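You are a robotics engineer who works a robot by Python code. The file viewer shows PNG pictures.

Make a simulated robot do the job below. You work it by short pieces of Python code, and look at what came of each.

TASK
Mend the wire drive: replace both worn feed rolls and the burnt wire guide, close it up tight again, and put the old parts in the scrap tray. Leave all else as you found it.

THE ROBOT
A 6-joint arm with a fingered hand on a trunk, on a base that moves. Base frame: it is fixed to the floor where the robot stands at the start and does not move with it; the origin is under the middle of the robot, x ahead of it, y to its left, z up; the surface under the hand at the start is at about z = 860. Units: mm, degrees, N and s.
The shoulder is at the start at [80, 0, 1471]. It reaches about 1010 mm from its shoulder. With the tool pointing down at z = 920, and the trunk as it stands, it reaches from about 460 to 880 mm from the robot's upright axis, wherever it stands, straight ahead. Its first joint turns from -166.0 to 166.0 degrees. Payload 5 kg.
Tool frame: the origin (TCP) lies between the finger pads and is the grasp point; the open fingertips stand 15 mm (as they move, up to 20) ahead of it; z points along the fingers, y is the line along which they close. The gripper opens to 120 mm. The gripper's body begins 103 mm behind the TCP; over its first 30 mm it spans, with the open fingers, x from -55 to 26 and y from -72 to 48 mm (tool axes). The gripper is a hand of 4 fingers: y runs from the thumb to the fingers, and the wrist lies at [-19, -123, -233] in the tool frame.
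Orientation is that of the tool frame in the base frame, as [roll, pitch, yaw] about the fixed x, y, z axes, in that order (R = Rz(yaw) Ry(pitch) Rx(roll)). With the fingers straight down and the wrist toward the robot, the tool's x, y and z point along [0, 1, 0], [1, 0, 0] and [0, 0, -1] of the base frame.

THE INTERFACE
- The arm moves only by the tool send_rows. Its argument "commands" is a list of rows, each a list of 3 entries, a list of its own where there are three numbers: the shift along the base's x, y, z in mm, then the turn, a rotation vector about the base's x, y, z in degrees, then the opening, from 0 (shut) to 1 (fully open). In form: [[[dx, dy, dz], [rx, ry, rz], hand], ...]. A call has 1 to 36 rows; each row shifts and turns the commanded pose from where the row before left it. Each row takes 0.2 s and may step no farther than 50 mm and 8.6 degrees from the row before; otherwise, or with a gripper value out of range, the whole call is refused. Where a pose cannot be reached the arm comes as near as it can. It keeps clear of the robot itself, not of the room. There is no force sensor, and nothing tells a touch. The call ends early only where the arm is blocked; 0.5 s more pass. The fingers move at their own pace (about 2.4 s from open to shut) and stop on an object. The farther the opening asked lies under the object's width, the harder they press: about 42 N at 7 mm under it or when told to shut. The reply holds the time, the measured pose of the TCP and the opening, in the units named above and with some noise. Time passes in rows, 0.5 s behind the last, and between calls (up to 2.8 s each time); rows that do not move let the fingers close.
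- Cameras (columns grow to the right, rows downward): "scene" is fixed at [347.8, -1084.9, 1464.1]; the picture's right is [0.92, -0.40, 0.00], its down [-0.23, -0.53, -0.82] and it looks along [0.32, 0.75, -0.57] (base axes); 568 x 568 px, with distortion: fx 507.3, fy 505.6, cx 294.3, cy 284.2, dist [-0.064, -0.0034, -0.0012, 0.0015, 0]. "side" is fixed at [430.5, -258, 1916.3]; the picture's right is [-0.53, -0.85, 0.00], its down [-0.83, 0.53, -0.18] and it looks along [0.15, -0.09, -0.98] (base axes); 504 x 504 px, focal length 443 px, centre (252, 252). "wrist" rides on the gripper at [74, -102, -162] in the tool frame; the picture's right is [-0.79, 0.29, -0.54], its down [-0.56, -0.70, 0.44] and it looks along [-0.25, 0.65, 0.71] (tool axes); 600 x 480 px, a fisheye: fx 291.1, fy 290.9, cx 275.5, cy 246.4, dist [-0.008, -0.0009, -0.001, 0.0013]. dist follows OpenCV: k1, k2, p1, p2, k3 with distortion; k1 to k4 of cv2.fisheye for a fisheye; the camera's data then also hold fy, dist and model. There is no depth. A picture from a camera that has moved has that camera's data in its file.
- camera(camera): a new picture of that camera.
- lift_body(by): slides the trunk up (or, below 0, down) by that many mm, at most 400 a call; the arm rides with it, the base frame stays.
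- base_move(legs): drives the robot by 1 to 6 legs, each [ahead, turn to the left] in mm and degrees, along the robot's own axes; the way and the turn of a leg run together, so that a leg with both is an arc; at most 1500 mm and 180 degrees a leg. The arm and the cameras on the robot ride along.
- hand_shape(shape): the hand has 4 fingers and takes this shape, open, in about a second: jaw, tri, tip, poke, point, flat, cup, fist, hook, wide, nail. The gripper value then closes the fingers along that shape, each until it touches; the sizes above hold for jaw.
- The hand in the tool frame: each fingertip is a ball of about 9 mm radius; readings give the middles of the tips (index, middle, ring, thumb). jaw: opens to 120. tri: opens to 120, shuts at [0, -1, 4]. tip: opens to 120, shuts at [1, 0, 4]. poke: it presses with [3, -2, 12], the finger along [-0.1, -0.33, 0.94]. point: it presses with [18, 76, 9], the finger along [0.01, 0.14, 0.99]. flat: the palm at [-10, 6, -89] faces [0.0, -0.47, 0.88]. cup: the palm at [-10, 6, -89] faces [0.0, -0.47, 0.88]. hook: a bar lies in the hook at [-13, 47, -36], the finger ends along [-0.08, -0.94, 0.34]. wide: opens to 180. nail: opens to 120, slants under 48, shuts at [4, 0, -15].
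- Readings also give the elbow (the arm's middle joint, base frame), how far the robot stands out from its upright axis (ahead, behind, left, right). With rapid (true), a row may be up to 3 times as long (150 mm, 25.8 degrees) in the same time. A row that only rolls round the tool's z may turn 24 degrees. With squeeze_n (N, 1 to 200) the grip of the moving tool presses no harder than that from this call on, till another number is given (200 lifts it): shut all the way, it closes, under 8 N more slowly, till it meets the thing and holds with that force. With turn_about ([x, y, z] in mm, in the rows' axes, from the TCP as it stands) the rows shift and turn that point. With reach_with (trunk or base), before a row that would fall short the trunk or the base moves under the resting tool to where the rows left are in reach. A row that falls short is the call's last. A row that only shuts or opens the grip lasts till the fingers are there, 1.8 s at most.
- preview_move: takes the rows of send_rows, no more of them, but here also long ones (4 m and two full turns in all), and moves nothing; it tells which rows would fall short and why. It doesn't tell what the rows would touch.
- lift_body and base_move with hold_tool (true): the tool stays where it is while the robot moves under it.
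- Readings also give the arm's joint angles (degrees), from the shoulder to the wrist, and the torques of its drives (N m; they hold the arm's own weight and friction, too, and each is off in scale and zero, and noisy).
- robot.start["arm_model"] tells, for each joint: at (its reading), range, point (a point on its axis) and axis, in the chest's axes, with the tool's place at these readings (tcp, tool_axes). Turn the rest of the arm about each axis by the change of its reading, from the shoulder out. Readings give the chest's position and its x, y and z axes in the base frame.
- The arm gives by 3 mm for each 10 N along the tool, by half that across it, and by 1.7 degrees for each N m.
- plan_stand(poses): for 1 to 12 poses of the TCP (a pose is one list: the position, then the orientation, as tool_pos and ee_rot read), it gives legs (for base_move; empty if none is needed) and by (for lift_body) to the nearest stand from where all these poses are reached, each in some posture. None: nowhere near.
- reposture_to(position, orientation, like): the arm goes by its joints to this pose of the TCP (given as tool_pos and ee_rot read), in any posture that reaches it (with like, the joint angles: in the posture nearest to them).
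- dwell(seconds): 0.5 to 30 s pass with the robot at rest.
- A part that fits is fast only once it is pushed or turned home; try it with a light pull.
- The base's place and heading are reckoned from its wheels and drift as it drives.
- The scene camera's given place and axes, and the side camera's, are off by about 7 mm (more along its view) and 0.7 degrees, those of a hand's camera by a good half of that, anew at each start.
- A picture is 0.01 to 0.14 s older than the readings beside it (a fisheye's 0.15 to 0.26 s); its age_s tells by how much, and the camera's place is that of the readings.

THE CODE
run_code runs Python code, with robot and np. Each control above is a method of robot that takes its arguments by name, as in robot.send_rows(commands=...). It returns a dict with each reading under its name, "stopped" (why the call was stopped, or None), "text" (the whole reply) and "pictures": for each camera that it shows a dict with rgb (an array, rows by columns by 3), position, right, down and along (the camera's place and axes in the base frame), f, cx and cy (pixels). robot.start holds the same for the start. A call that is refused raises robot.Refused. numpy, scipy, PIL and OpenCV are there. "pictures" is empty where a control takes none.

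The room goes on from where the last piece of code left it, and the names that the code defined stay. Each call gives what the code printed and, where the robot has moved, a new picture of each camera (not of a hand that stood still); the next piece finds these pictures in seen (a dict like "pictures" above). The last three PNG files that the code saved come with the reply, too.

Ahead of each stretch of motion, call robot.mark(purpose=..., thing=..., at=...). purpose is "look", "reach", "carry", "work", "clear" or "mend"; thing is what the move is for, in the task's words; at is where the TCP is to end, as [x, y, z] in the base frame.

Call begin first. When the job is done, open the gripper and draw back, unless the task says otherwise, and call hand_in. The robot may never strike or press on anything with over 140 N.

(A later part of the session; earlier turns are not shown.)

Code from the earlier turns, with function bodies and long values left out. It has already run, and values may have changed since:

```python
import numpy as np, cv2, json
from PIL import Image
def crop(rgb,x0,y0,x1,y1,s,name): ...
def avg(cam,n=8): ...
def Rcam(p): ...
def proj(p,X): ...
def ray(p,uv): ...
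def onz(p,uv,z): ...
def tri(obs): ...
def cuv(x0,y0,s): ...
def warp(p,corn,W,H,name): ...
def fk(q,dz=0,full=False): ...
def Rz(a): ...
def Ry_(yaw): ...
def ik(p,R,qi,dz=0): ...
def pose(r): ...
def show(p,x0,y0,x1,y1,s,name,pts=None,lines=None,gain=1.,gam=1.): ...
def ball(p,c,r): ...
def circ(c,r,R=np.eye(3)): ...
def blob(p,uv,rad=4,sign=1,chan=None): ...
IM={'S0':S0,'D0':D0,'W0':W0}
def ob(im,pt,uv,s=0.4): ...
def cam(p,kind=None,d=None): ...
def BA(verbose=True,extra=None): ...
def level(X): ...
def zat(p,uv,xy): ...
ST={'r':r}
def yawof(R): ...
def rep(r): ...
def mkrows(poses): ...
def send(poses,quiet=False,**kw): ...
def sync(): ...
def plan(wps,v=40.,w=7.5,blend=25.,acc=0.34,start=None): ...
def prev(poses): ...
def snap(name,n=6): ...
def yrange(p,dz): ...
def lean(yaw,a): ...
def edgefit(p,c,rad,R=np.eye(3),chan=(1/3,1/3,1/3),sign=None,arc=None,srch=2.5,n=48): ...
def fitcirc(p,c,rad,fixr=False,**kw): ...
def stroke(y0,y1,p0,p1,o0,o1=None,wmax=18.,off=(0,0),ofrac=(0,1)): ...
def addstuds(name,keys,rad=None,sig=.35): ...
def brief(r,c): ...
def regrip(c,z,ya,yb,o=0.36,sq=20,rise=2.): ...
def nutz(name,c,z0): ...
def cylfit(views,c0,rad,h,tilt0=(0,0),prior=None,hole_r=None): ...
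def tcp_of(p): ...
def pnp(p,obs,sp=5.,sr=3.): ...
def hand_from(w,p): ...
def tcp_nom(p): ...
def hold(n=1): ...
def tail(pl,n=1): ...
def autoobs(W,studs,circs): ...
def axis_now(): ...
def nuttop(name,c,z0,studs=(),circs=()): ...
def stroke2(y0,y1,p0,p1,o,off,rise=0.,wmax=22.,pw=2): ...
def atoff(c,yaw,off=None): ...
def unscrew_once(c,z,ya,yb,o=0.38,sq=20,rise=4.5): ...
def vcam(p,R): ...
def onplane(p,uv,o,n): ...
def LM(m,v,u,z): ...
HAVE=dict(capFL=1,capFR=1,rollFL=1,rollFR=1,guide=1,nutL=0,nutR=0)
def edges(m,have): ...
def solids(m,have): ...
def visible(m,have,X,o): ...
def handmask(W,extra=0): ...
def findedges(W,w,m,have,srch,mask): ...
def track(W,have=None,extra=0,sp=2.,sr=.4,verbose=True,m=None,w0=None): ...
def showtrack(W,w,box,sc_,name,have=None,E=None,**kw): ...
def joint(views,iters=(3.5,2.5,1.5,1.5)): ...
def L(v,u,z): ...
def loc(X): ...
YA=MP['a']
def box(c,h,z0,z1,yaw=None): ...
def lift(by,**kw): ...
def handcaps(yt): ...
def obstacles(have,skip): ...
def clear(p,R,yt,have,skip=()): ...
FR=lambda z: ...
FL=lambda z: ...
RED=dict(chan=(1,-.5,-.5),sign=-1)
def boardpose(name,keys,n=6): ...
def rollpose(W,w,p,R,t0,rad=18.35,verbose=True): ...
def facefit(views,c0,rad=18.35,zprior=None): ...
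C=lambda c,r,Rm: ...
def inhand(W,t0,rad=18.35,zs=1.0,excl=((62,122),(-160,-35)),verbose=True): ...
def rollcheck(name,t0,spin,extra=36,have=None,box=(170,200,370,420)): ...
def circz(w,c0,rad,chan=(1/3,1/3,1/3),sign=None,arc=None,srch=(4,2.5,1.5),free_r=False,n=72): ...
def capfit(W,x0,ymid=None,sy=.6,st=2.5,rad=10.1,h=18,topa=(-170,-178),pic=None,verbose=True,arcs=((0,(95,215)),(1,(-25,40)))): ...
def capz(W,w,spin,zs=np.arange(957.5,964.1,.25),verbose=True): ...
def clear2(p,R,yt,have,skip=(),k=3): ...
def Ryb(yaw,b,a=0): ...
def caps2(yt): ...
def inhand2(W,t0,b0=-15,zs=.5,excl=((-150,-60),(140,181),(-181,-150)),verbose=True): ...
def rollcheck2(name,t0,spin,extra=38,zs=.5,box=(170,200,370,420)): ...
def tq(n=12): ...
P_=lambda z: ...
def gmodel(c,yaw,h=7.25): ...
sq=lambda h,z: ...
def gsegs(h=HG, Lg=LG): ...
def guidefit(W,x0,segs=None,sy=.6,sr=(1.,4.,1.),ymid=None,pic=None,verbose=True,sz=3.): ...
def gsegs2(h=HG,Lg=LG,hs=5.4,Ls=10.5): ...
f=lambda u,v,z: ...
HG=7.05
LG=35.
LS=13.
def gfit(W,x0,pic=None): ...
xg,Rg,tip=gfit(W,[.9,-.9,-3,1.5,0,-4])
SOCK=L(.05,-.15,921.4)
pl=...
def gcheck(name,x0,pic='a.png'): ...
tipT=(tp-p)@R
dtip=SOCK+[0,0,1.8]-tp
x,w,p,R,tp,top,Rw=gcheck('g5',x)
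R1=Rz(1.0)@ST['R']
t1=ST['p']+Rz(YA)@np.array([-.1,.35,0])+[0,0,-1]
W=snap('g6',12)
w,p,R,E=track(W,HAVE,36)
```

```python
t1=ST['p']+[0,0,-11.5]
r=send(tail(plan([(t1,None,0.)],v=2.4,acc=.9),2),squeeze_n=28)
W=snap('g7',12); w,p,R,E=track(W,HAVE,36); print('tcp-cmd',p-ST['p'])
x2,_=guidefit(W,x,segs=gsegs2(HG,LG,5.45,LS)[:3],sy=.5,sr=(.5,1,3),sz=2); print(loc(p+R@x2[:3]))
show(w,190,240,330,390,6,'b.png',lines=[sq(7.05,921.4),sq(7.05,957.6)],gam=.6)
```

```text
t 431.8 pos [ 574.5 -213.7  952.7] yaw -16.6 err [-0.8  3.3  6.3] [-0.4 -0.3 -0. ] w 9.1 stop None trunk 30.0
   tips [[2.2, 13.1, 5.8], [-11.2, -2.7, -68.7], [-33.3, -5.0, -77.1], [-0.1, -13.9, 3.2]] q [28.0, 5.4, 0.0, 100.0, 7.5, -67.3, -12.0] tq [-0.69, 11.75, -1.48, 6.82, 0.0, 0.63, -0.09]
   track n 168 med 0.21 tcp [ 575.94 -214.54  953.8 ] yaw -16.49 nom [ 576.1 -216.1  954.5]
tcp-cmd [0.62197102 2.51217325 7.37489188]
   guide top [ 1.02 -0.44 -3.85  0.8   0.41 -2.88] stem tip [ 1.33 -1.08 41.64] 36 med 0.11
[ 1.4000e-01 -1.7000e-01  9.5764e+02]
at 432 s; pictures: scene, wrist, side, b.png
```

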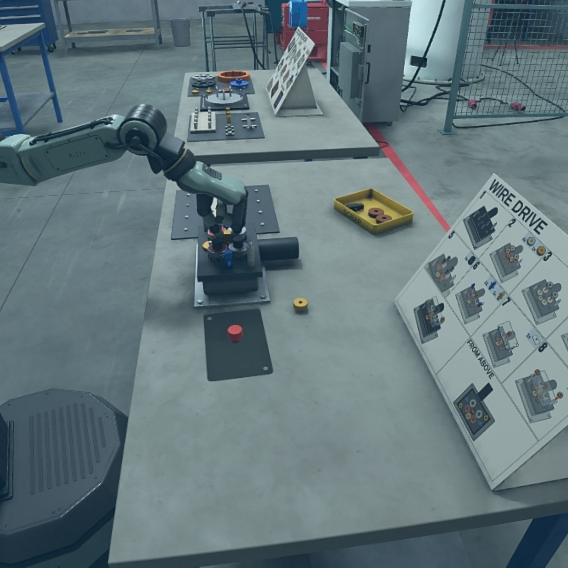

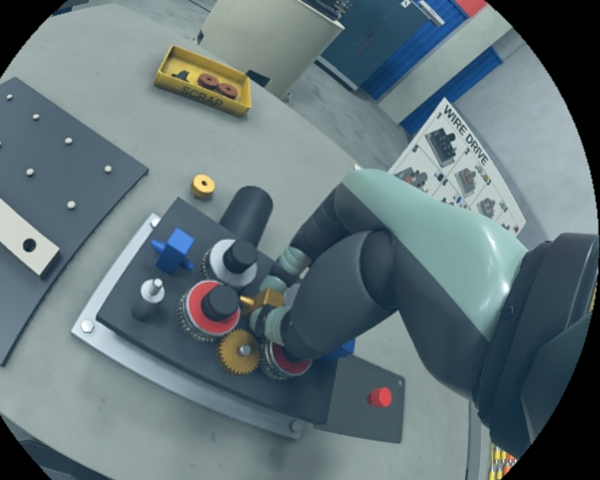

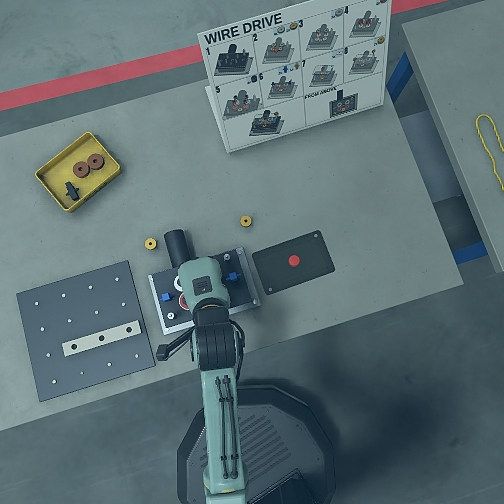

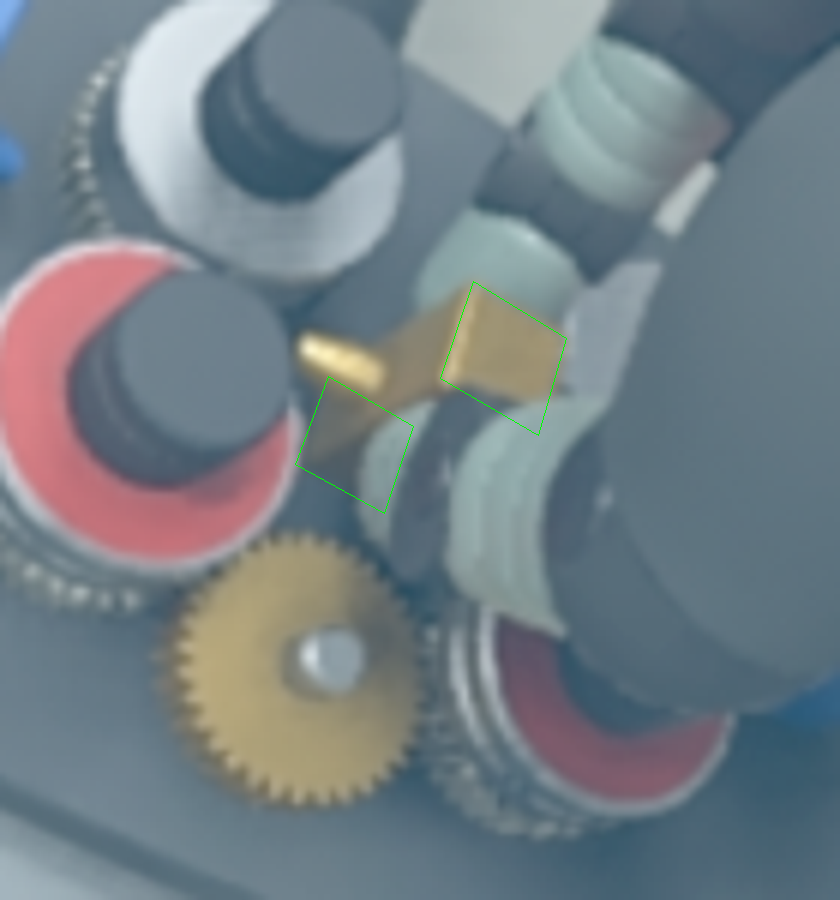

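```python
print(ST['p']); P_=lambda z:np.r_[ST['p'][:2],z]
r=send([(P_(z),ST['R'],0.) for z in (948.5,951.2,953.2,954.3,955.0,955.0,955.0,955.0)])
W=snap('g8',12); w,p,R,E=track(W,HAVE,36); print('tcp-cmd',p-ST['p'])
x2,_=guidefit(W,x,segs=gsegs2(HG,LG,5.45,LS)[:3],sy=.5,sr=(.5,1,3),sz=2); print(loc(p+R@x2[:3]))
show(w,190,240,330,390,6,'b.png',lines=[sq(7.05,921.4),sq(7.05,957.6)],gam=.6)
```

```text
[ 575.31670239 -217.04850161  946.42672166]
t 433.5 pos [ 573.5 -213.5  956. ] yaw -16.7 err [-1.8  3.5  1. ] [-0.3 -0.  -0.1] w 9.2 stop None trunk 30.0
   tips [[2.2, 13.1, 5.8], [-11.2, -2.7, -68.7], [-33.3, -5.0, -77.1], [-0.1, -13.9, 3.2]] q [27.9, 5.5, 0.0, 100.5, 7.3, -68.3, -11.8] tq [-0.36, 18.19, -1.42, 11.27, 0.53, 1.62, -0.1]
   track n 169 med 0.23 tcp [ 576.37 -214.18  956.38] yaw -16.48 nom [ 577.1 -213.9  955.6]
tcp-cmd [1.05542075 2.86599978 1.37879761]
   guide top [ 1.12 -0.4  -3.21  0.83  0.04 -3.26] stem tip [ 1.14 -1.06 42.29] 36 med 0.09
[5.5000e-01 3.9000e-01 9.5958e+02]
at 434 s; pictures: scene, wrist, side, b.png
```

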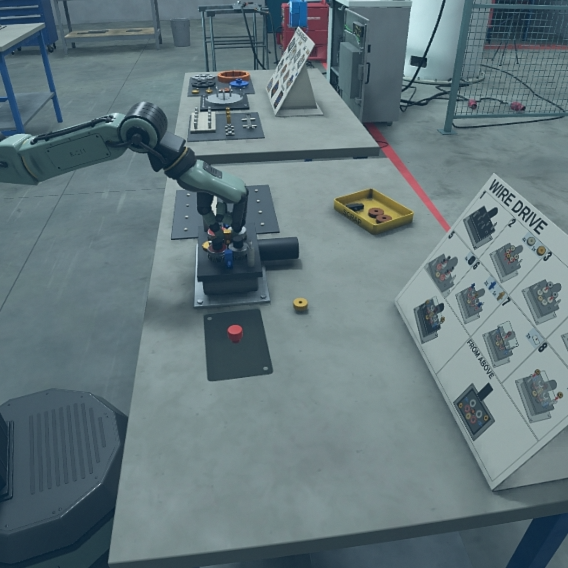

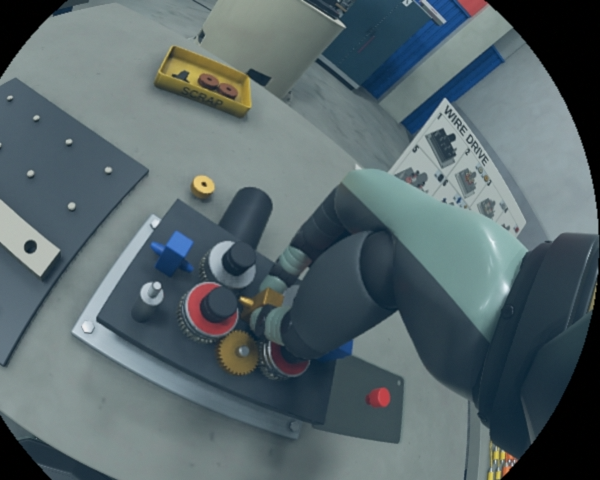

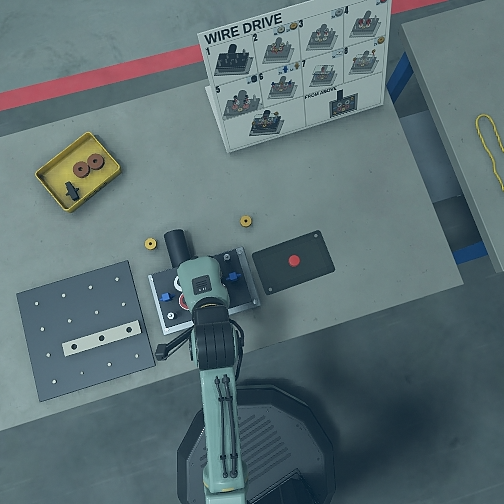

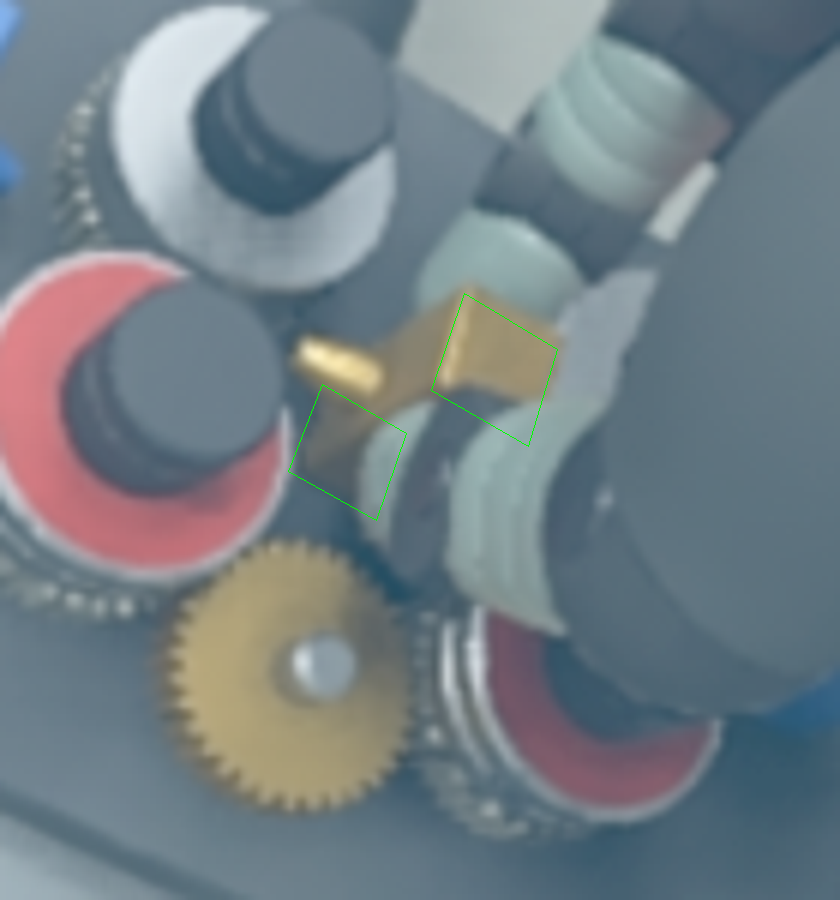

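```python
A0=np.array([838.3,-446.8,864.8]); ex=(L(315,-574,865)-L(315,-156.8,865)); ex/=np.linalg.norm(ex); ey=np.array([984.4,-477.7,1123.6])-A0; ey-=ex*(ey@ex); Hc=np.linalg.norm(ey); ey/=Hc
def rect(w_,s=3.2,x0=-5,x1=425,y0=-5,y1=305):
    X,Y=np.meshgrid(np.arange(x0,x1,1/s),np.arange(y1,y0,-1/s)); P=A0+X[...,None]*ex+Y[...,None]*ey
    uv=proj(w_,P.reshape(-1,3)).reshape(X.shape+(2,)).astype(np.float32)
    return cv2.remap(w_['rgb'],uv[...,0],uv[...,1],cv2.INTER_CUBIC)
S,_=avg('scene',16); D,_=avg('side',16)
Image.fromarray(rect(cam(S))).save('a.png'); Image.fromarray(rect(cam(IM['b4']),s=4.5,x1=250)).save('b.png'); Image.fromarray(rect(cam(IM['d2']))).save('c.png')
```

```text
at 434 s; pictures: a.png, b.png, c.png
```

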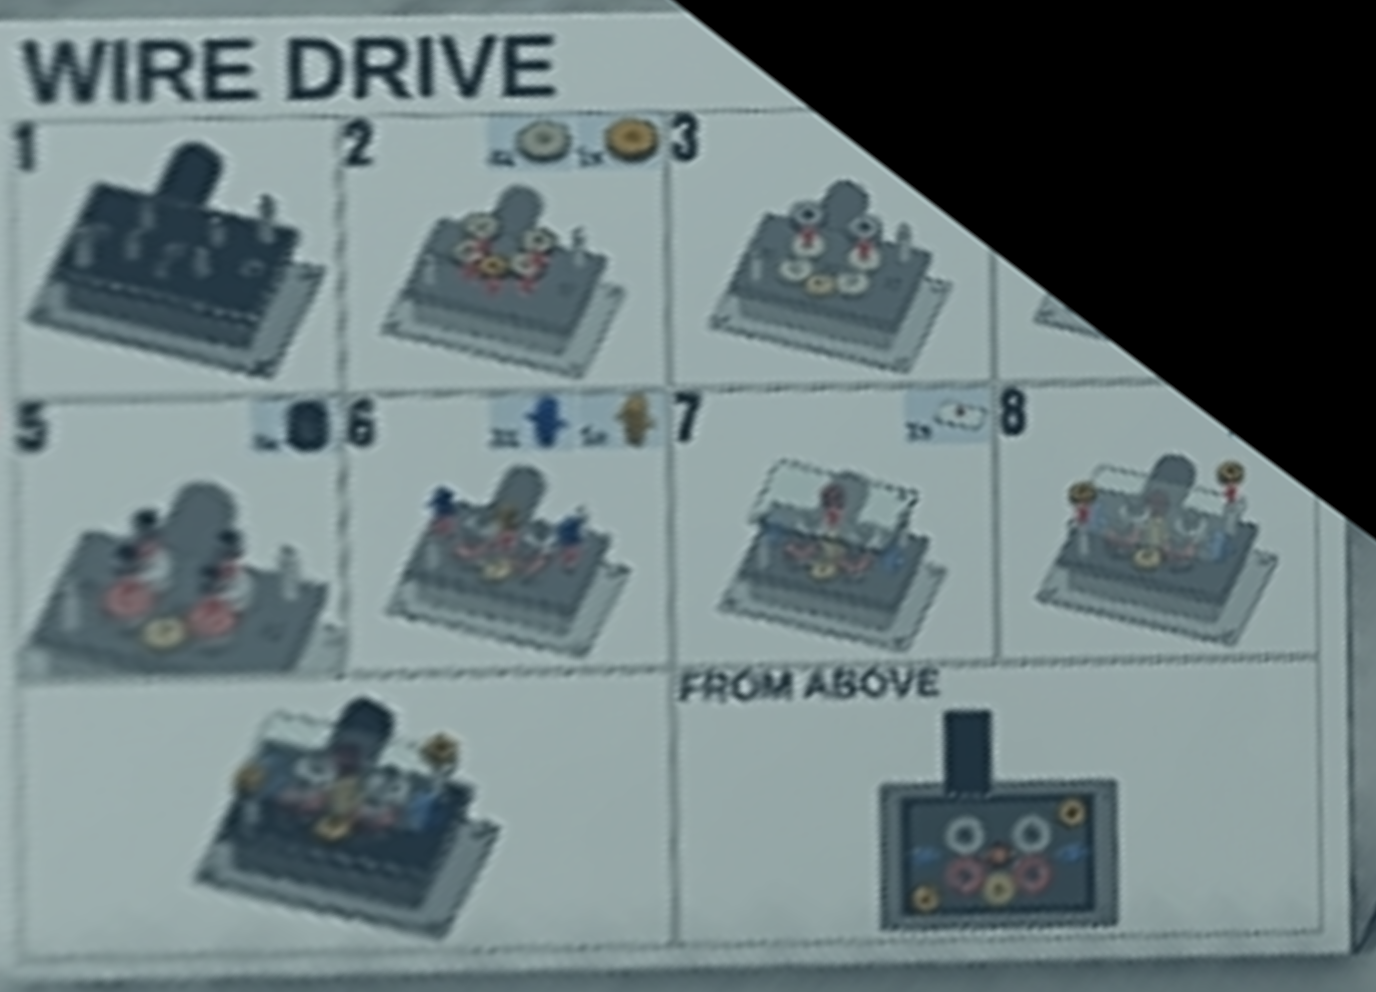

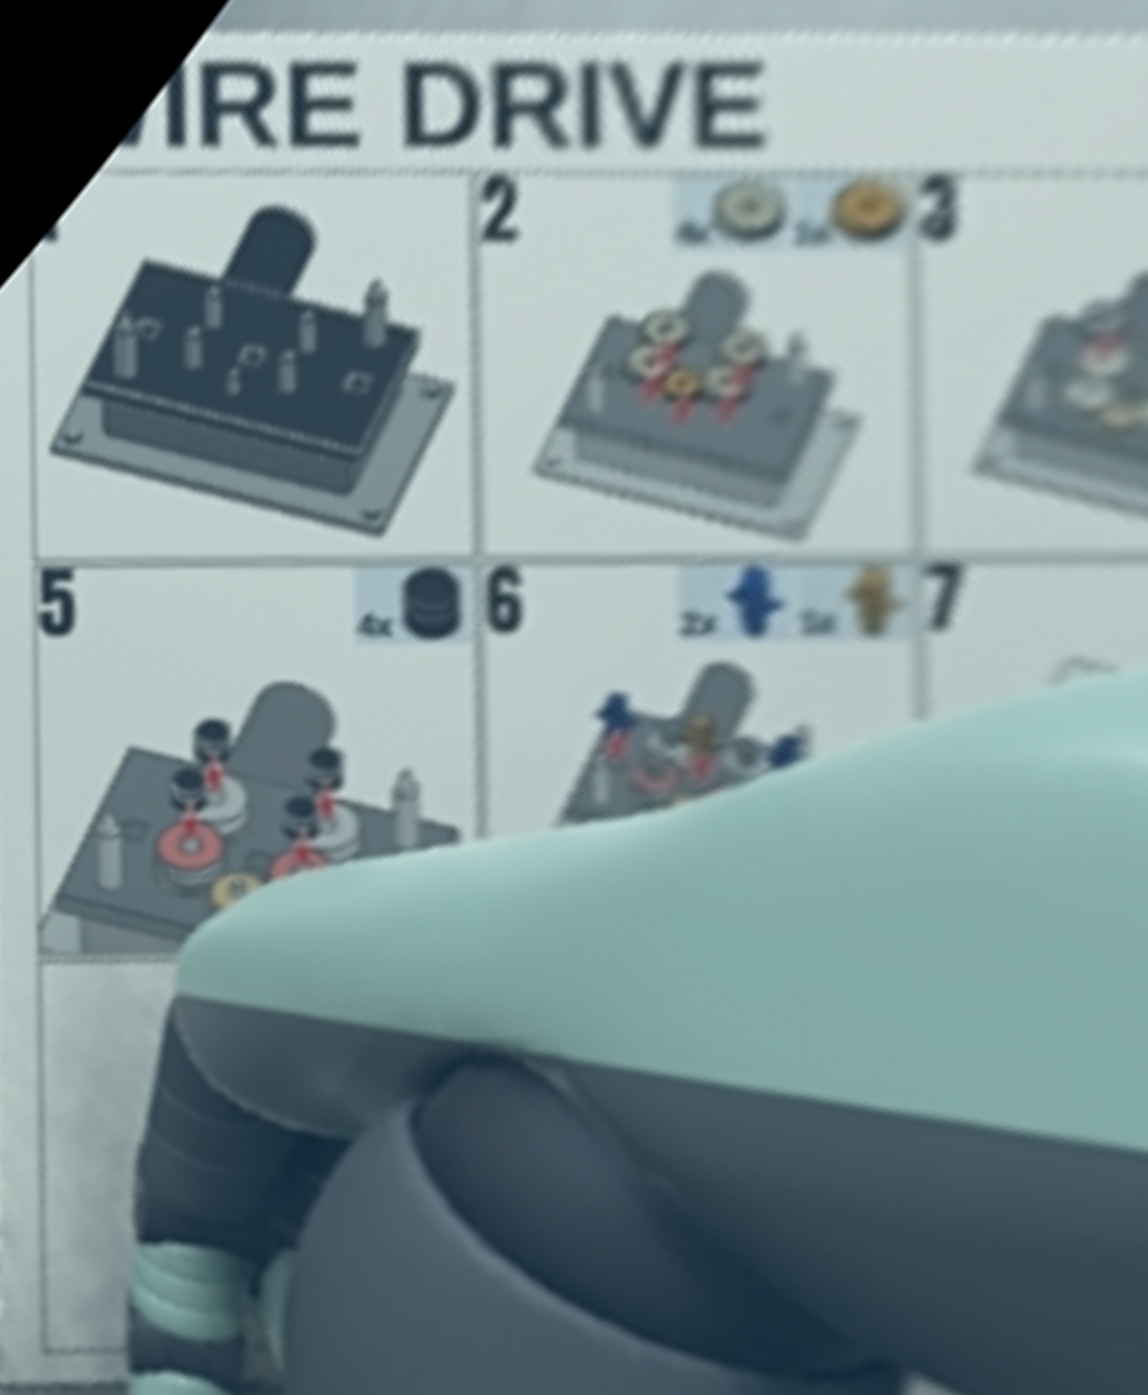

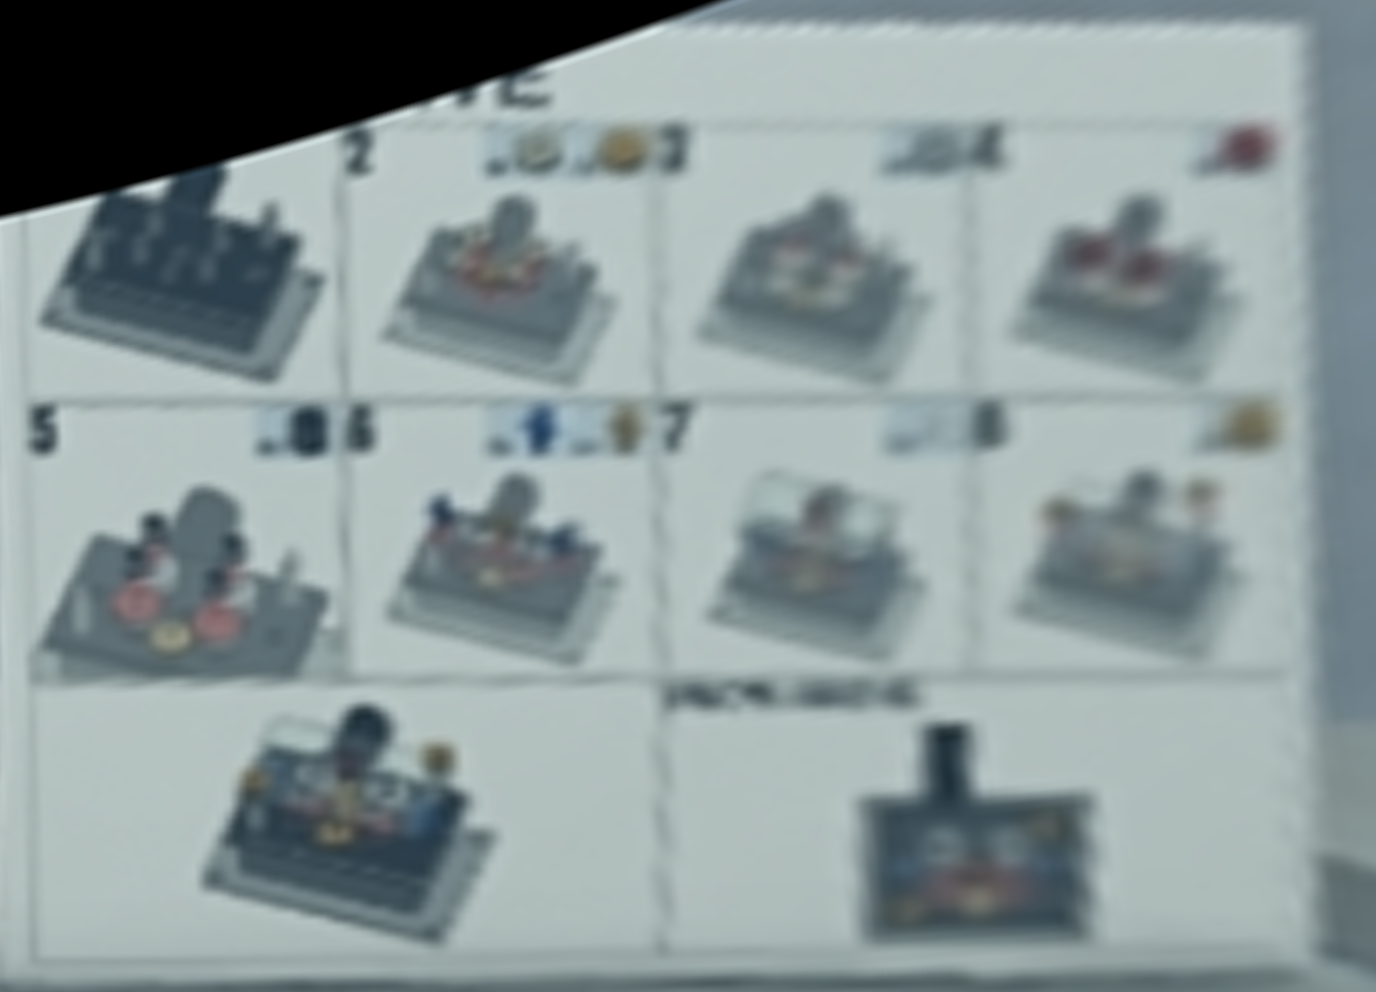

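```python
t1=ST['p']+[-.3,-.2,-12.6]
r=send(tail(plan([(t1,None,0.)],v=2.8,acc=.9),3),squeeze_n=32)
W=snap('g9',12); w,p,R,E=track(W,HAVE,36); print('tcp-cmd',p-ST['p'])
x2,_=guidefit(W,x,segs=gsegs2(HG,LG,5.45,LS)[:3],sy=.5,sr=(.5,1,3),sz=2); print(loc(p+R@x2[:3]))
show(w,190,240,330,390,6,'b.png',lines=[sq(7.05,921.4),sq(7.05,957.6)],gam=.6)
```

```text
t 435.6 pos [ 574.4 -213.7  953.2] yaw -16.8 err [-0.6  3.5 10.8] [-0.4 -0.5 -0.2] w 9.4 stop None trunk 30.0
   tips [[2.7, 11.7, 4.8], [-11.2, -2.7, -68.7], [-33.3, -5.0, -77.1], [0.0, -13.8, 2.8]] q [28.0, 5.2, 0.0, 100.0, 7.4, -67.0, -12.0] tq [-1.86, 8.63, -1.36, 4.48, 0.41, -0.33, -0.23]
   track n 164 med 0.23 tcp [ 575.77 -214.78  953.43] yaw -16.57 nom [ 574.6 -215.2  953.1]
tcp-cmd [ 0.75041378  2.46690426 11.02693841]
   guide top [ 1.32 -0.36 -4.12  0.79  0.42 -3.77] stem tip [ 1.63 -1.   41.38] 36 med 0.11
[ 1.0000e-01 -1.5000e-01  9.5753e+02]
at 436 s; pictures: scene, wrist, side, b.png
```

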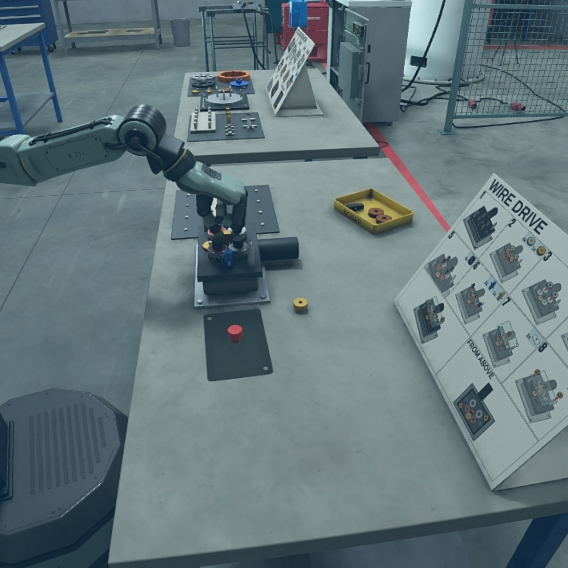

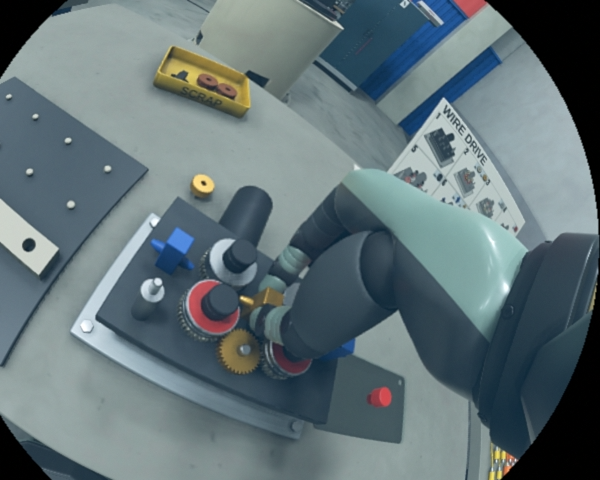

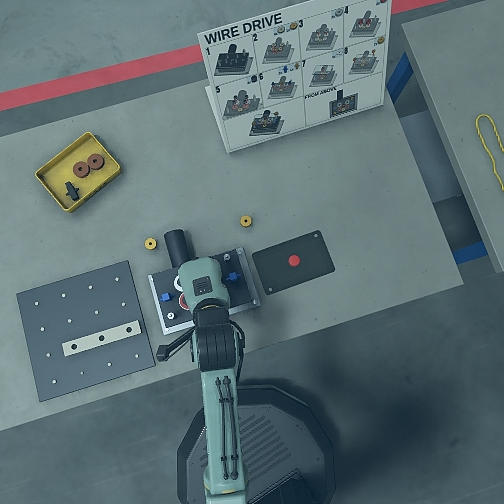

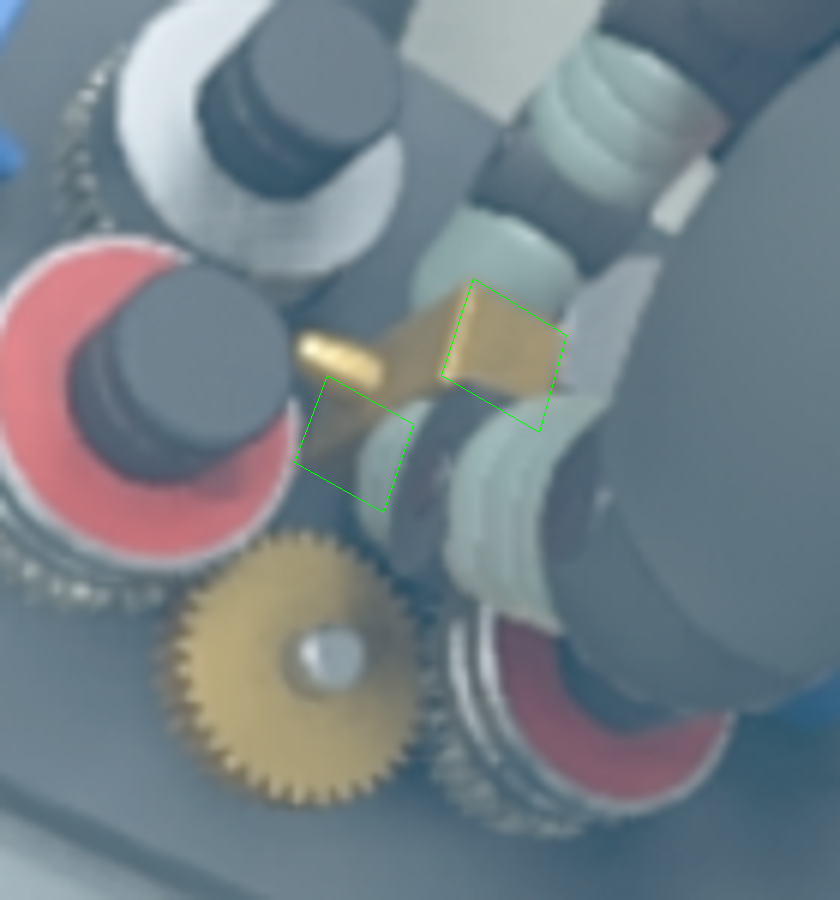

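```python
HAVE['guide']=1
robot.mark(purpose='clear',thing='new wire guide',at=L(0,0,1000).round(1).tolist())
P_=lambda z:np.r_[ST['p'][:2],z]
pl=[(P_(945.5),ST['R'],0.),(P_(949.5),ST['R'],0.),(P_(951.8),ST['R'],0.),(P_(951.8),ST['R'],.21)]
PK=(3,-2); g=atoff(FL(1002),-12,PK)-[.6,2.6,0]
pl+=plan([(P_(982),None,.21,14),(g,-12,.21)],v=18,blend=10,start=pl[-1],acc=.45)
r=send(pl)
r=robot.hand_shape(shape='poke'); ST['r']=r; ST['o']=1; rep(r)
W=snap('h1',10); w,p,R,E=track(W,HAVE,30); print(p-ST['p'],W['tips'])
show(w,170,200,370,420,4.5,'a.png',lines=[sq(7.05,957.6),C(FL(959.85),10.1,np.eye(3)),C(FR(959.85),10.1,np.eye(3))],gam=.6)
for P0 in (np.array([517,-432,885.]),L(0,0,990),L(0,0,1015)): print(yrange(P0,60))
```

```text
t 439.0 pos [ 565.  -175.6 1004. ] yaw -12.1 err [-0.5  5.4  2. ] [-0.4  0.1 -0.1] w 28.8 stop None trunk 30.0
   tips [[1.1, 21.6, 4.0], [-10.6, -4.3, -56.1], [-32.6, -7.6, -65.9], [-0.1, -23.3, 3.1]] q [25.0, 5.0, 0.0, 110.0, 7.6, -78.7, -12.0] tq [0.4, 16.45, -1.28, 9.99, 0.5, 1.28, -0.1]
t 440.6 pos [ 564.9 -175.9 1004.2] yaw -12.1 err [-0.6  5.1  2.2] [-0.3  0.1 -0.1] w 0.0 stop None trunk 30.0
   tips [[3.2, 4.9, 4.6], [-12.3, -4.1, -49.5], [-33.0, -7.1, -58.8], [13.2, -2.2, -44.2]] q [25.0, 5.0, 0.0, 110.0, 7.6, -78.7, -12.0] tq [-0.37, 16.41, -1.57, 10.32, 0.44, 1.42, -0.14]
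   track n 130 med 0.13 tcp [ 566.42 -177.09 1003.84] yaw -12.07 nom [ 567.  -176.8 1005. ]
[0.8891073  3.95203754 1.83761563] [[  3.2   4.9   4.6]
 [-12.3  -4.1 -49.5]
 [-33.   -7.1 -58.8]
 [ 13.2  -2.2 -44.2]]
[-140, 35]
[-120, 85]
[-110, 75]
at 441 s; pictures: scene, wrist, side, a.png
```

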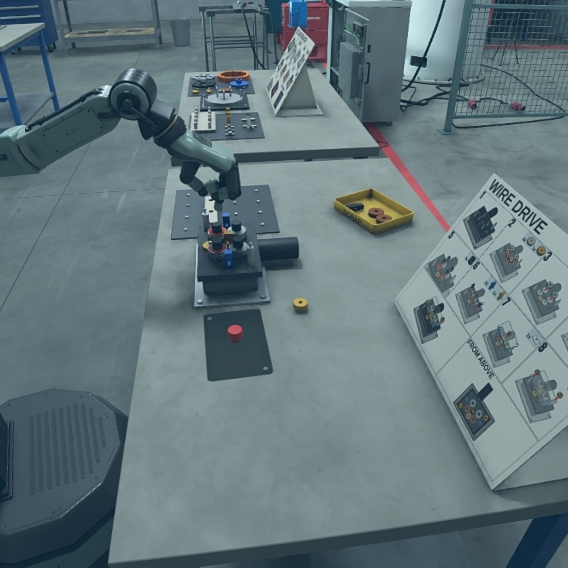

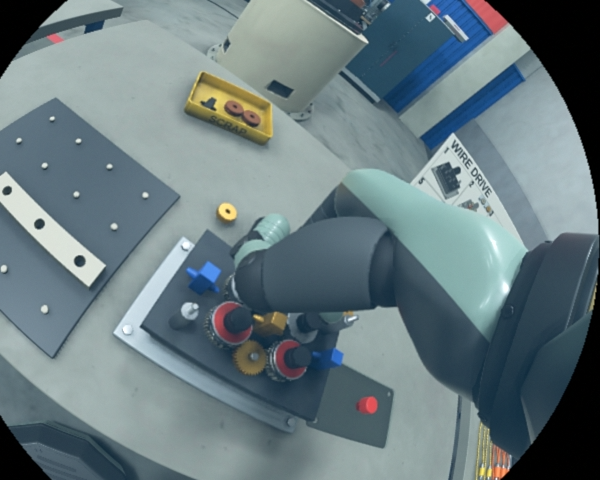

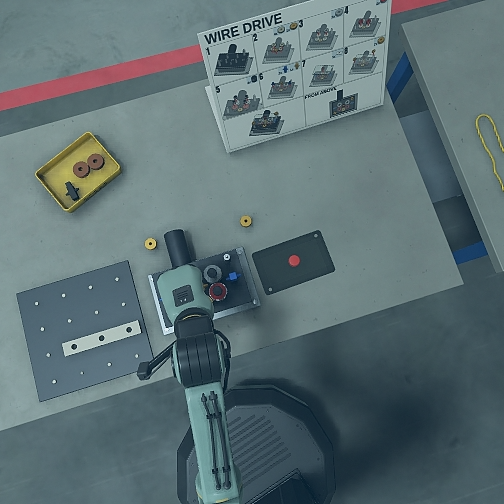

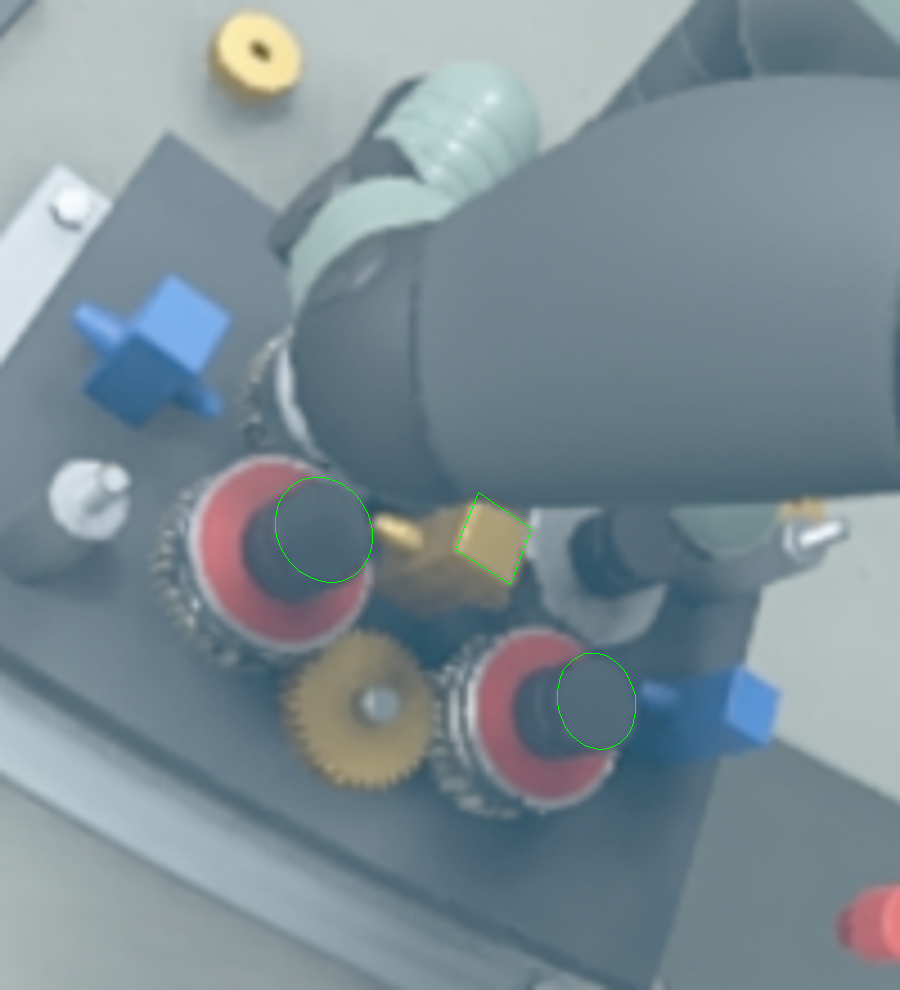

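```python
PK=(3,2.5); dd=p-ST['p']
g=atoff(FL(963),-12,PK)-[.8,3.4,0]
robot.mark(purpose='work',thing='left roll cap',at=atoff(FL(975),-12,PK).round(1).tolist())
pl=plan([(np.r_[g[:2],980],None,1,9),(g,None,1,4)],v=9,acc=.5,blend=3)
r=send(tail(pl,1))
W=snap('h2',6); w,p,R,E=track(W,HAVE,30); print(p-ST['p'],W['tips'],loc(p+R@W['tips'][0]))
```

```text
t 442.9 pos [ 562.5 -177.4  973.9] yaw -12.2 err [ 1.6  3.5 10.9] [-0.2 -0.9 -0.2] w 0.0 stop None trunk 30.0
   tips [[4.1, -1.7, 2.9], [-11.8, -3.4, -55.6], [-33.4, -9.2, -66.2], [8.1, -4.0, -48.5]] q [25.6, 3.3, 0.0, 106.3, 8.5, -72.8, -13.2] tq [1.24, 3.86, -1.56, 1.82, -1.19, -1.53, -0.56]
   track n 121 med 0.18 tcp [ 564.34 -178.38  974.28] yaw -12.05 nom [ 564.7 -177.1  972.9]
[ 3.40878922  2.52762525 11.28042714] [[  4.1  -1.7   2.9]
 [-11.8  -3.4 -55.6]
 [-33.4  -9.2 -66.2]
 [  8.1  -4.  -48.5]] [-21.85  34.68 971.37]
at 443 s; pictures: scene, wrist, side
```

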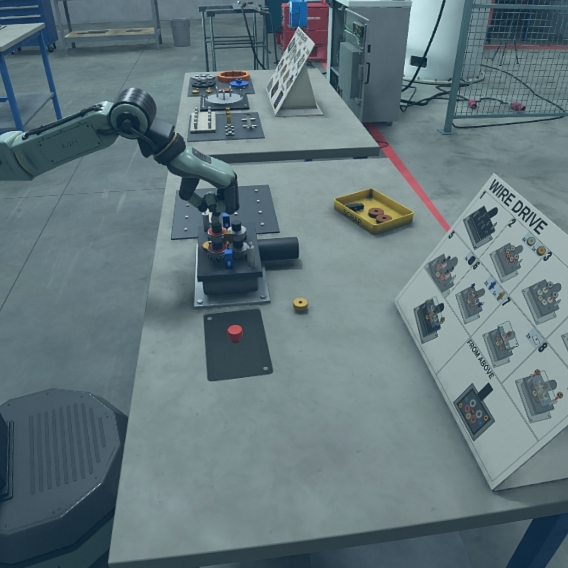

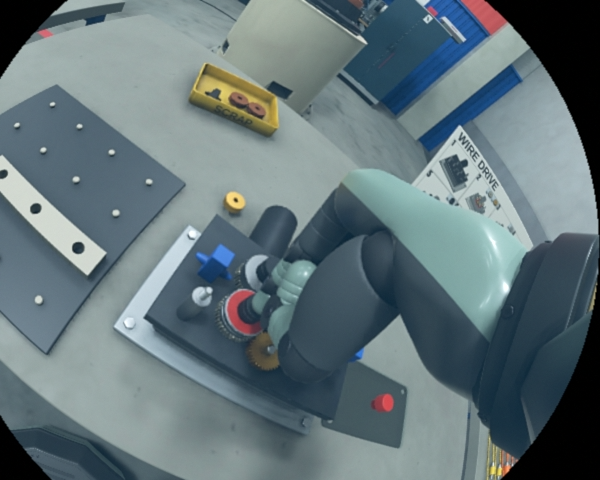

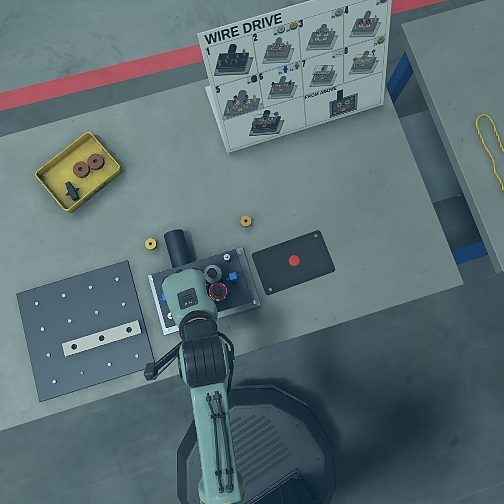

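```python
PK=(3.6,-1.2)
g=atoff(FR(963),-2,PK)-[.6,2.6,0]; p0=ST['p'].copy()
robot.mark(purpose='work',thing='right roll cap',at=atoff(FR(975),-2,PK).round(1).tolist())
pl=plan([(np.r_[p0[:2],990],None,1,12),(np.r_[g[:2],990],-2,1,22),(np.r_[g[:2],978],None,1,8),(g,None,1,4)],v=22,acc=.45,blend=7)
r=send(tail(pl,1))
W=snap('h3',8); w,p,R,E=track(W,HAVE,30); print(p-ST['p'],W['tips'],loc(p+R@W['tips'][0]))
for k in ('W13','W14','W15','W16'): print(k,IM[k]['tp'],yawof(IM[k]['tR']),IM[k]['tips'].tolist())
```

```text
t 446.0 pos [ 547.5 -243.   975.2] yaw -2.2 err [-0.   3.9 12.2] [-0.3 -1.  -0.2] w 0.0 stop None trunk 30.0
   tips [[4.5, -1.1, 3.3], [-11.8, -3.4, -55.6], [-33.4, -9.2, -66.2], [7.7, -4.3, -47.4]] q [36.9, 7.9, 0.0, 100.7, 20.9, -76.7, -33.8] tq [-0.17, 4.06, -1.31, 1.81, -0.91, -1.58, -0.46]
   track n 161 med 0.19 tcp [ 550.78 -244.24  974.83] yaw -2.06 nom [ 550.6 -244.9  973.4]
[ 3.26224465  2.64222214 11.82603258] [[  4.5  -1.1   3.3]
 [-11.8  -3.4 -55.6]
 [-33.4  -9.2 -66.2]
 [  7.7  -4.3 -47.4]] [-17.87 -32.31 971.49]
W13 [ 580.5 -215.8  989. ] -24.900000000000002 [[10.9, 33.5, 5.4], [-12.1, 33.3, 3.6], [-32.7, -9.4, -65.3], [0.4, -33.6, 3.5]]
W14 [ 580.5 -215.8  988.9] -24.90017453301382 [[11.5, 11.0, 4.4], [-11.6, 7.7, 4.2], [-32.9, -8.0, -71.4], [-0.3, -26.7, 2.5]]
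W15 [ 581.6 -215.  1015.9] -24.900000000000002 [[11.5, 11.0, 4.4], [-11.6, 7.7, 4.2], [-33.5, -4.7, -78.3], [-0.3, -26.7, 2.5]]
W16 [ 522.6 -434.6  885.9] -24.900000000000002 [[11.0, 33.6, 4.0], [-10.7, 34.2, 4.5], [-33.3, -9.5, -66.3], [0.3, -36.4, 2.1]]
at 446 s; pictures: scene, wrist, side
```

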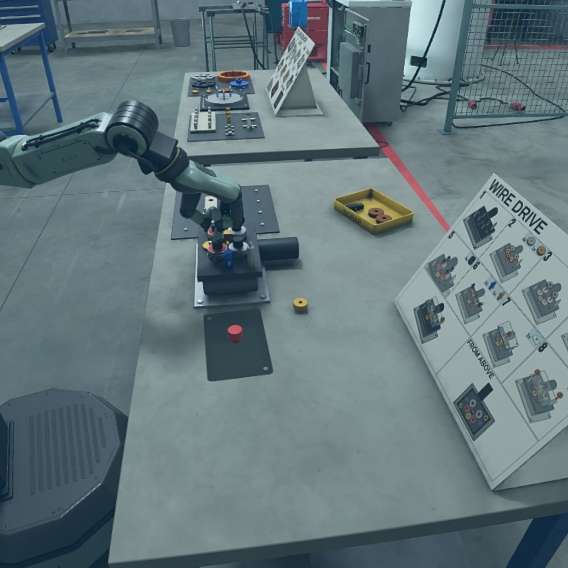

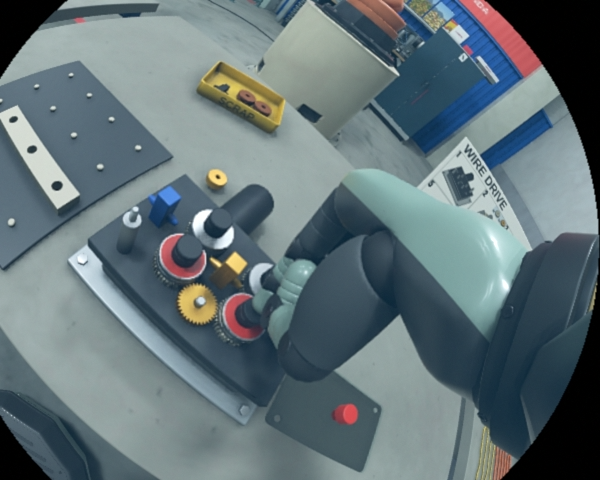

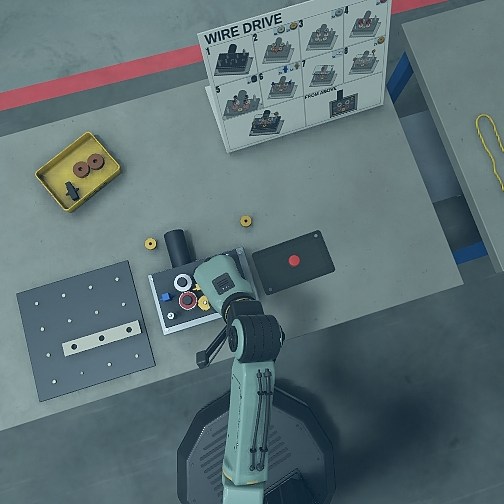

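```python
w3=w; w1=track(IM['h1'],HAVE,30,verbose=False)[0]; wg=track(IM['g6'],HAVE,36,verbose=False)[0]; w6=track(IM['a6'],dict(HAVE,capFR=0),36,verbose=False)[0]
for z in (882,885,888,891):
    print(z,[circz(w_,onz(w_,uv,z),10.5,free_r=True,arc=a,**RED)[:2] for w_,uv,a in((w3,(349,413),(-190,-10)),(w1,(371,405),(-190,-10)))])
hR=blob(IM['h3'],(376,409),3); hL=blob(IM['h3'],(276,418),4); print(hR,hL)
for z in (860,863,866): print(z,loc(onz(w3,hR,z)),loc(onz(w3,hL,z)),loc(onz(wg,blob(IM['g6'],(399,382),2.5),z)),loc(onz(w6,blob(IM['a6'],(201,450),5),z)))
show(w3,255,355,400,480,7,'a.png',gam=.7)
W=IM['W15']; show(cam(W),100,170,450,480,3,'b.png',gam=.7)
```

```text
882 [(array([ 520.13965934, -435.23786337,  882.        ]), np.float64(13.077613678816192)), (array([ 519.27394246, -436.71823777,  882.        ]), np.float64(12.867368140772598))]
885 [(array([ 519.24732543, -432.13193364,  885.        ]), np.float64(12.892416365079994)), (array([ 518.82207036, -433.10170356,  885.        ]), np.float64(12.685199161390493))]
888 [(array([ 518.36183366, -428.90972896,  888.        ]), np.float64(12.762496975395926)), (array([ 518.38894862, -429.31463822,  888.        ]), np.float64(12.581167073083169))]
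891 [(array([ 517.49879523, -425.80903996,  891.        ]), np.float64(12.578131600817068)), (array([ 518.01904411, -425.60351821,  891.        ]), np.float64(12.486616929394112))]
[374.91511692 409.81191309] [276.64571402 417.90585055]
860 [  46.5  -294.98  860.  ] [ -45.32 -149.8   860.  ] [  46.42 -294.19  860.  ] [ -45.14 -151.45  860.  ]
863 [  44.5  -291.67  863.  ] [ -46.32 -148.05  863.  ] [  44.67 -289.96  863.  ] [ -46.09 -150.76  863.  ]
866 [  42.51 -288.36  866.  ] [ -47.32 -146.31  866.  ] [  42.92 -285.73  866.  ] [ -47.05 -150.07  866.  ]
at 446 s; pictures: a.png, b.png
```

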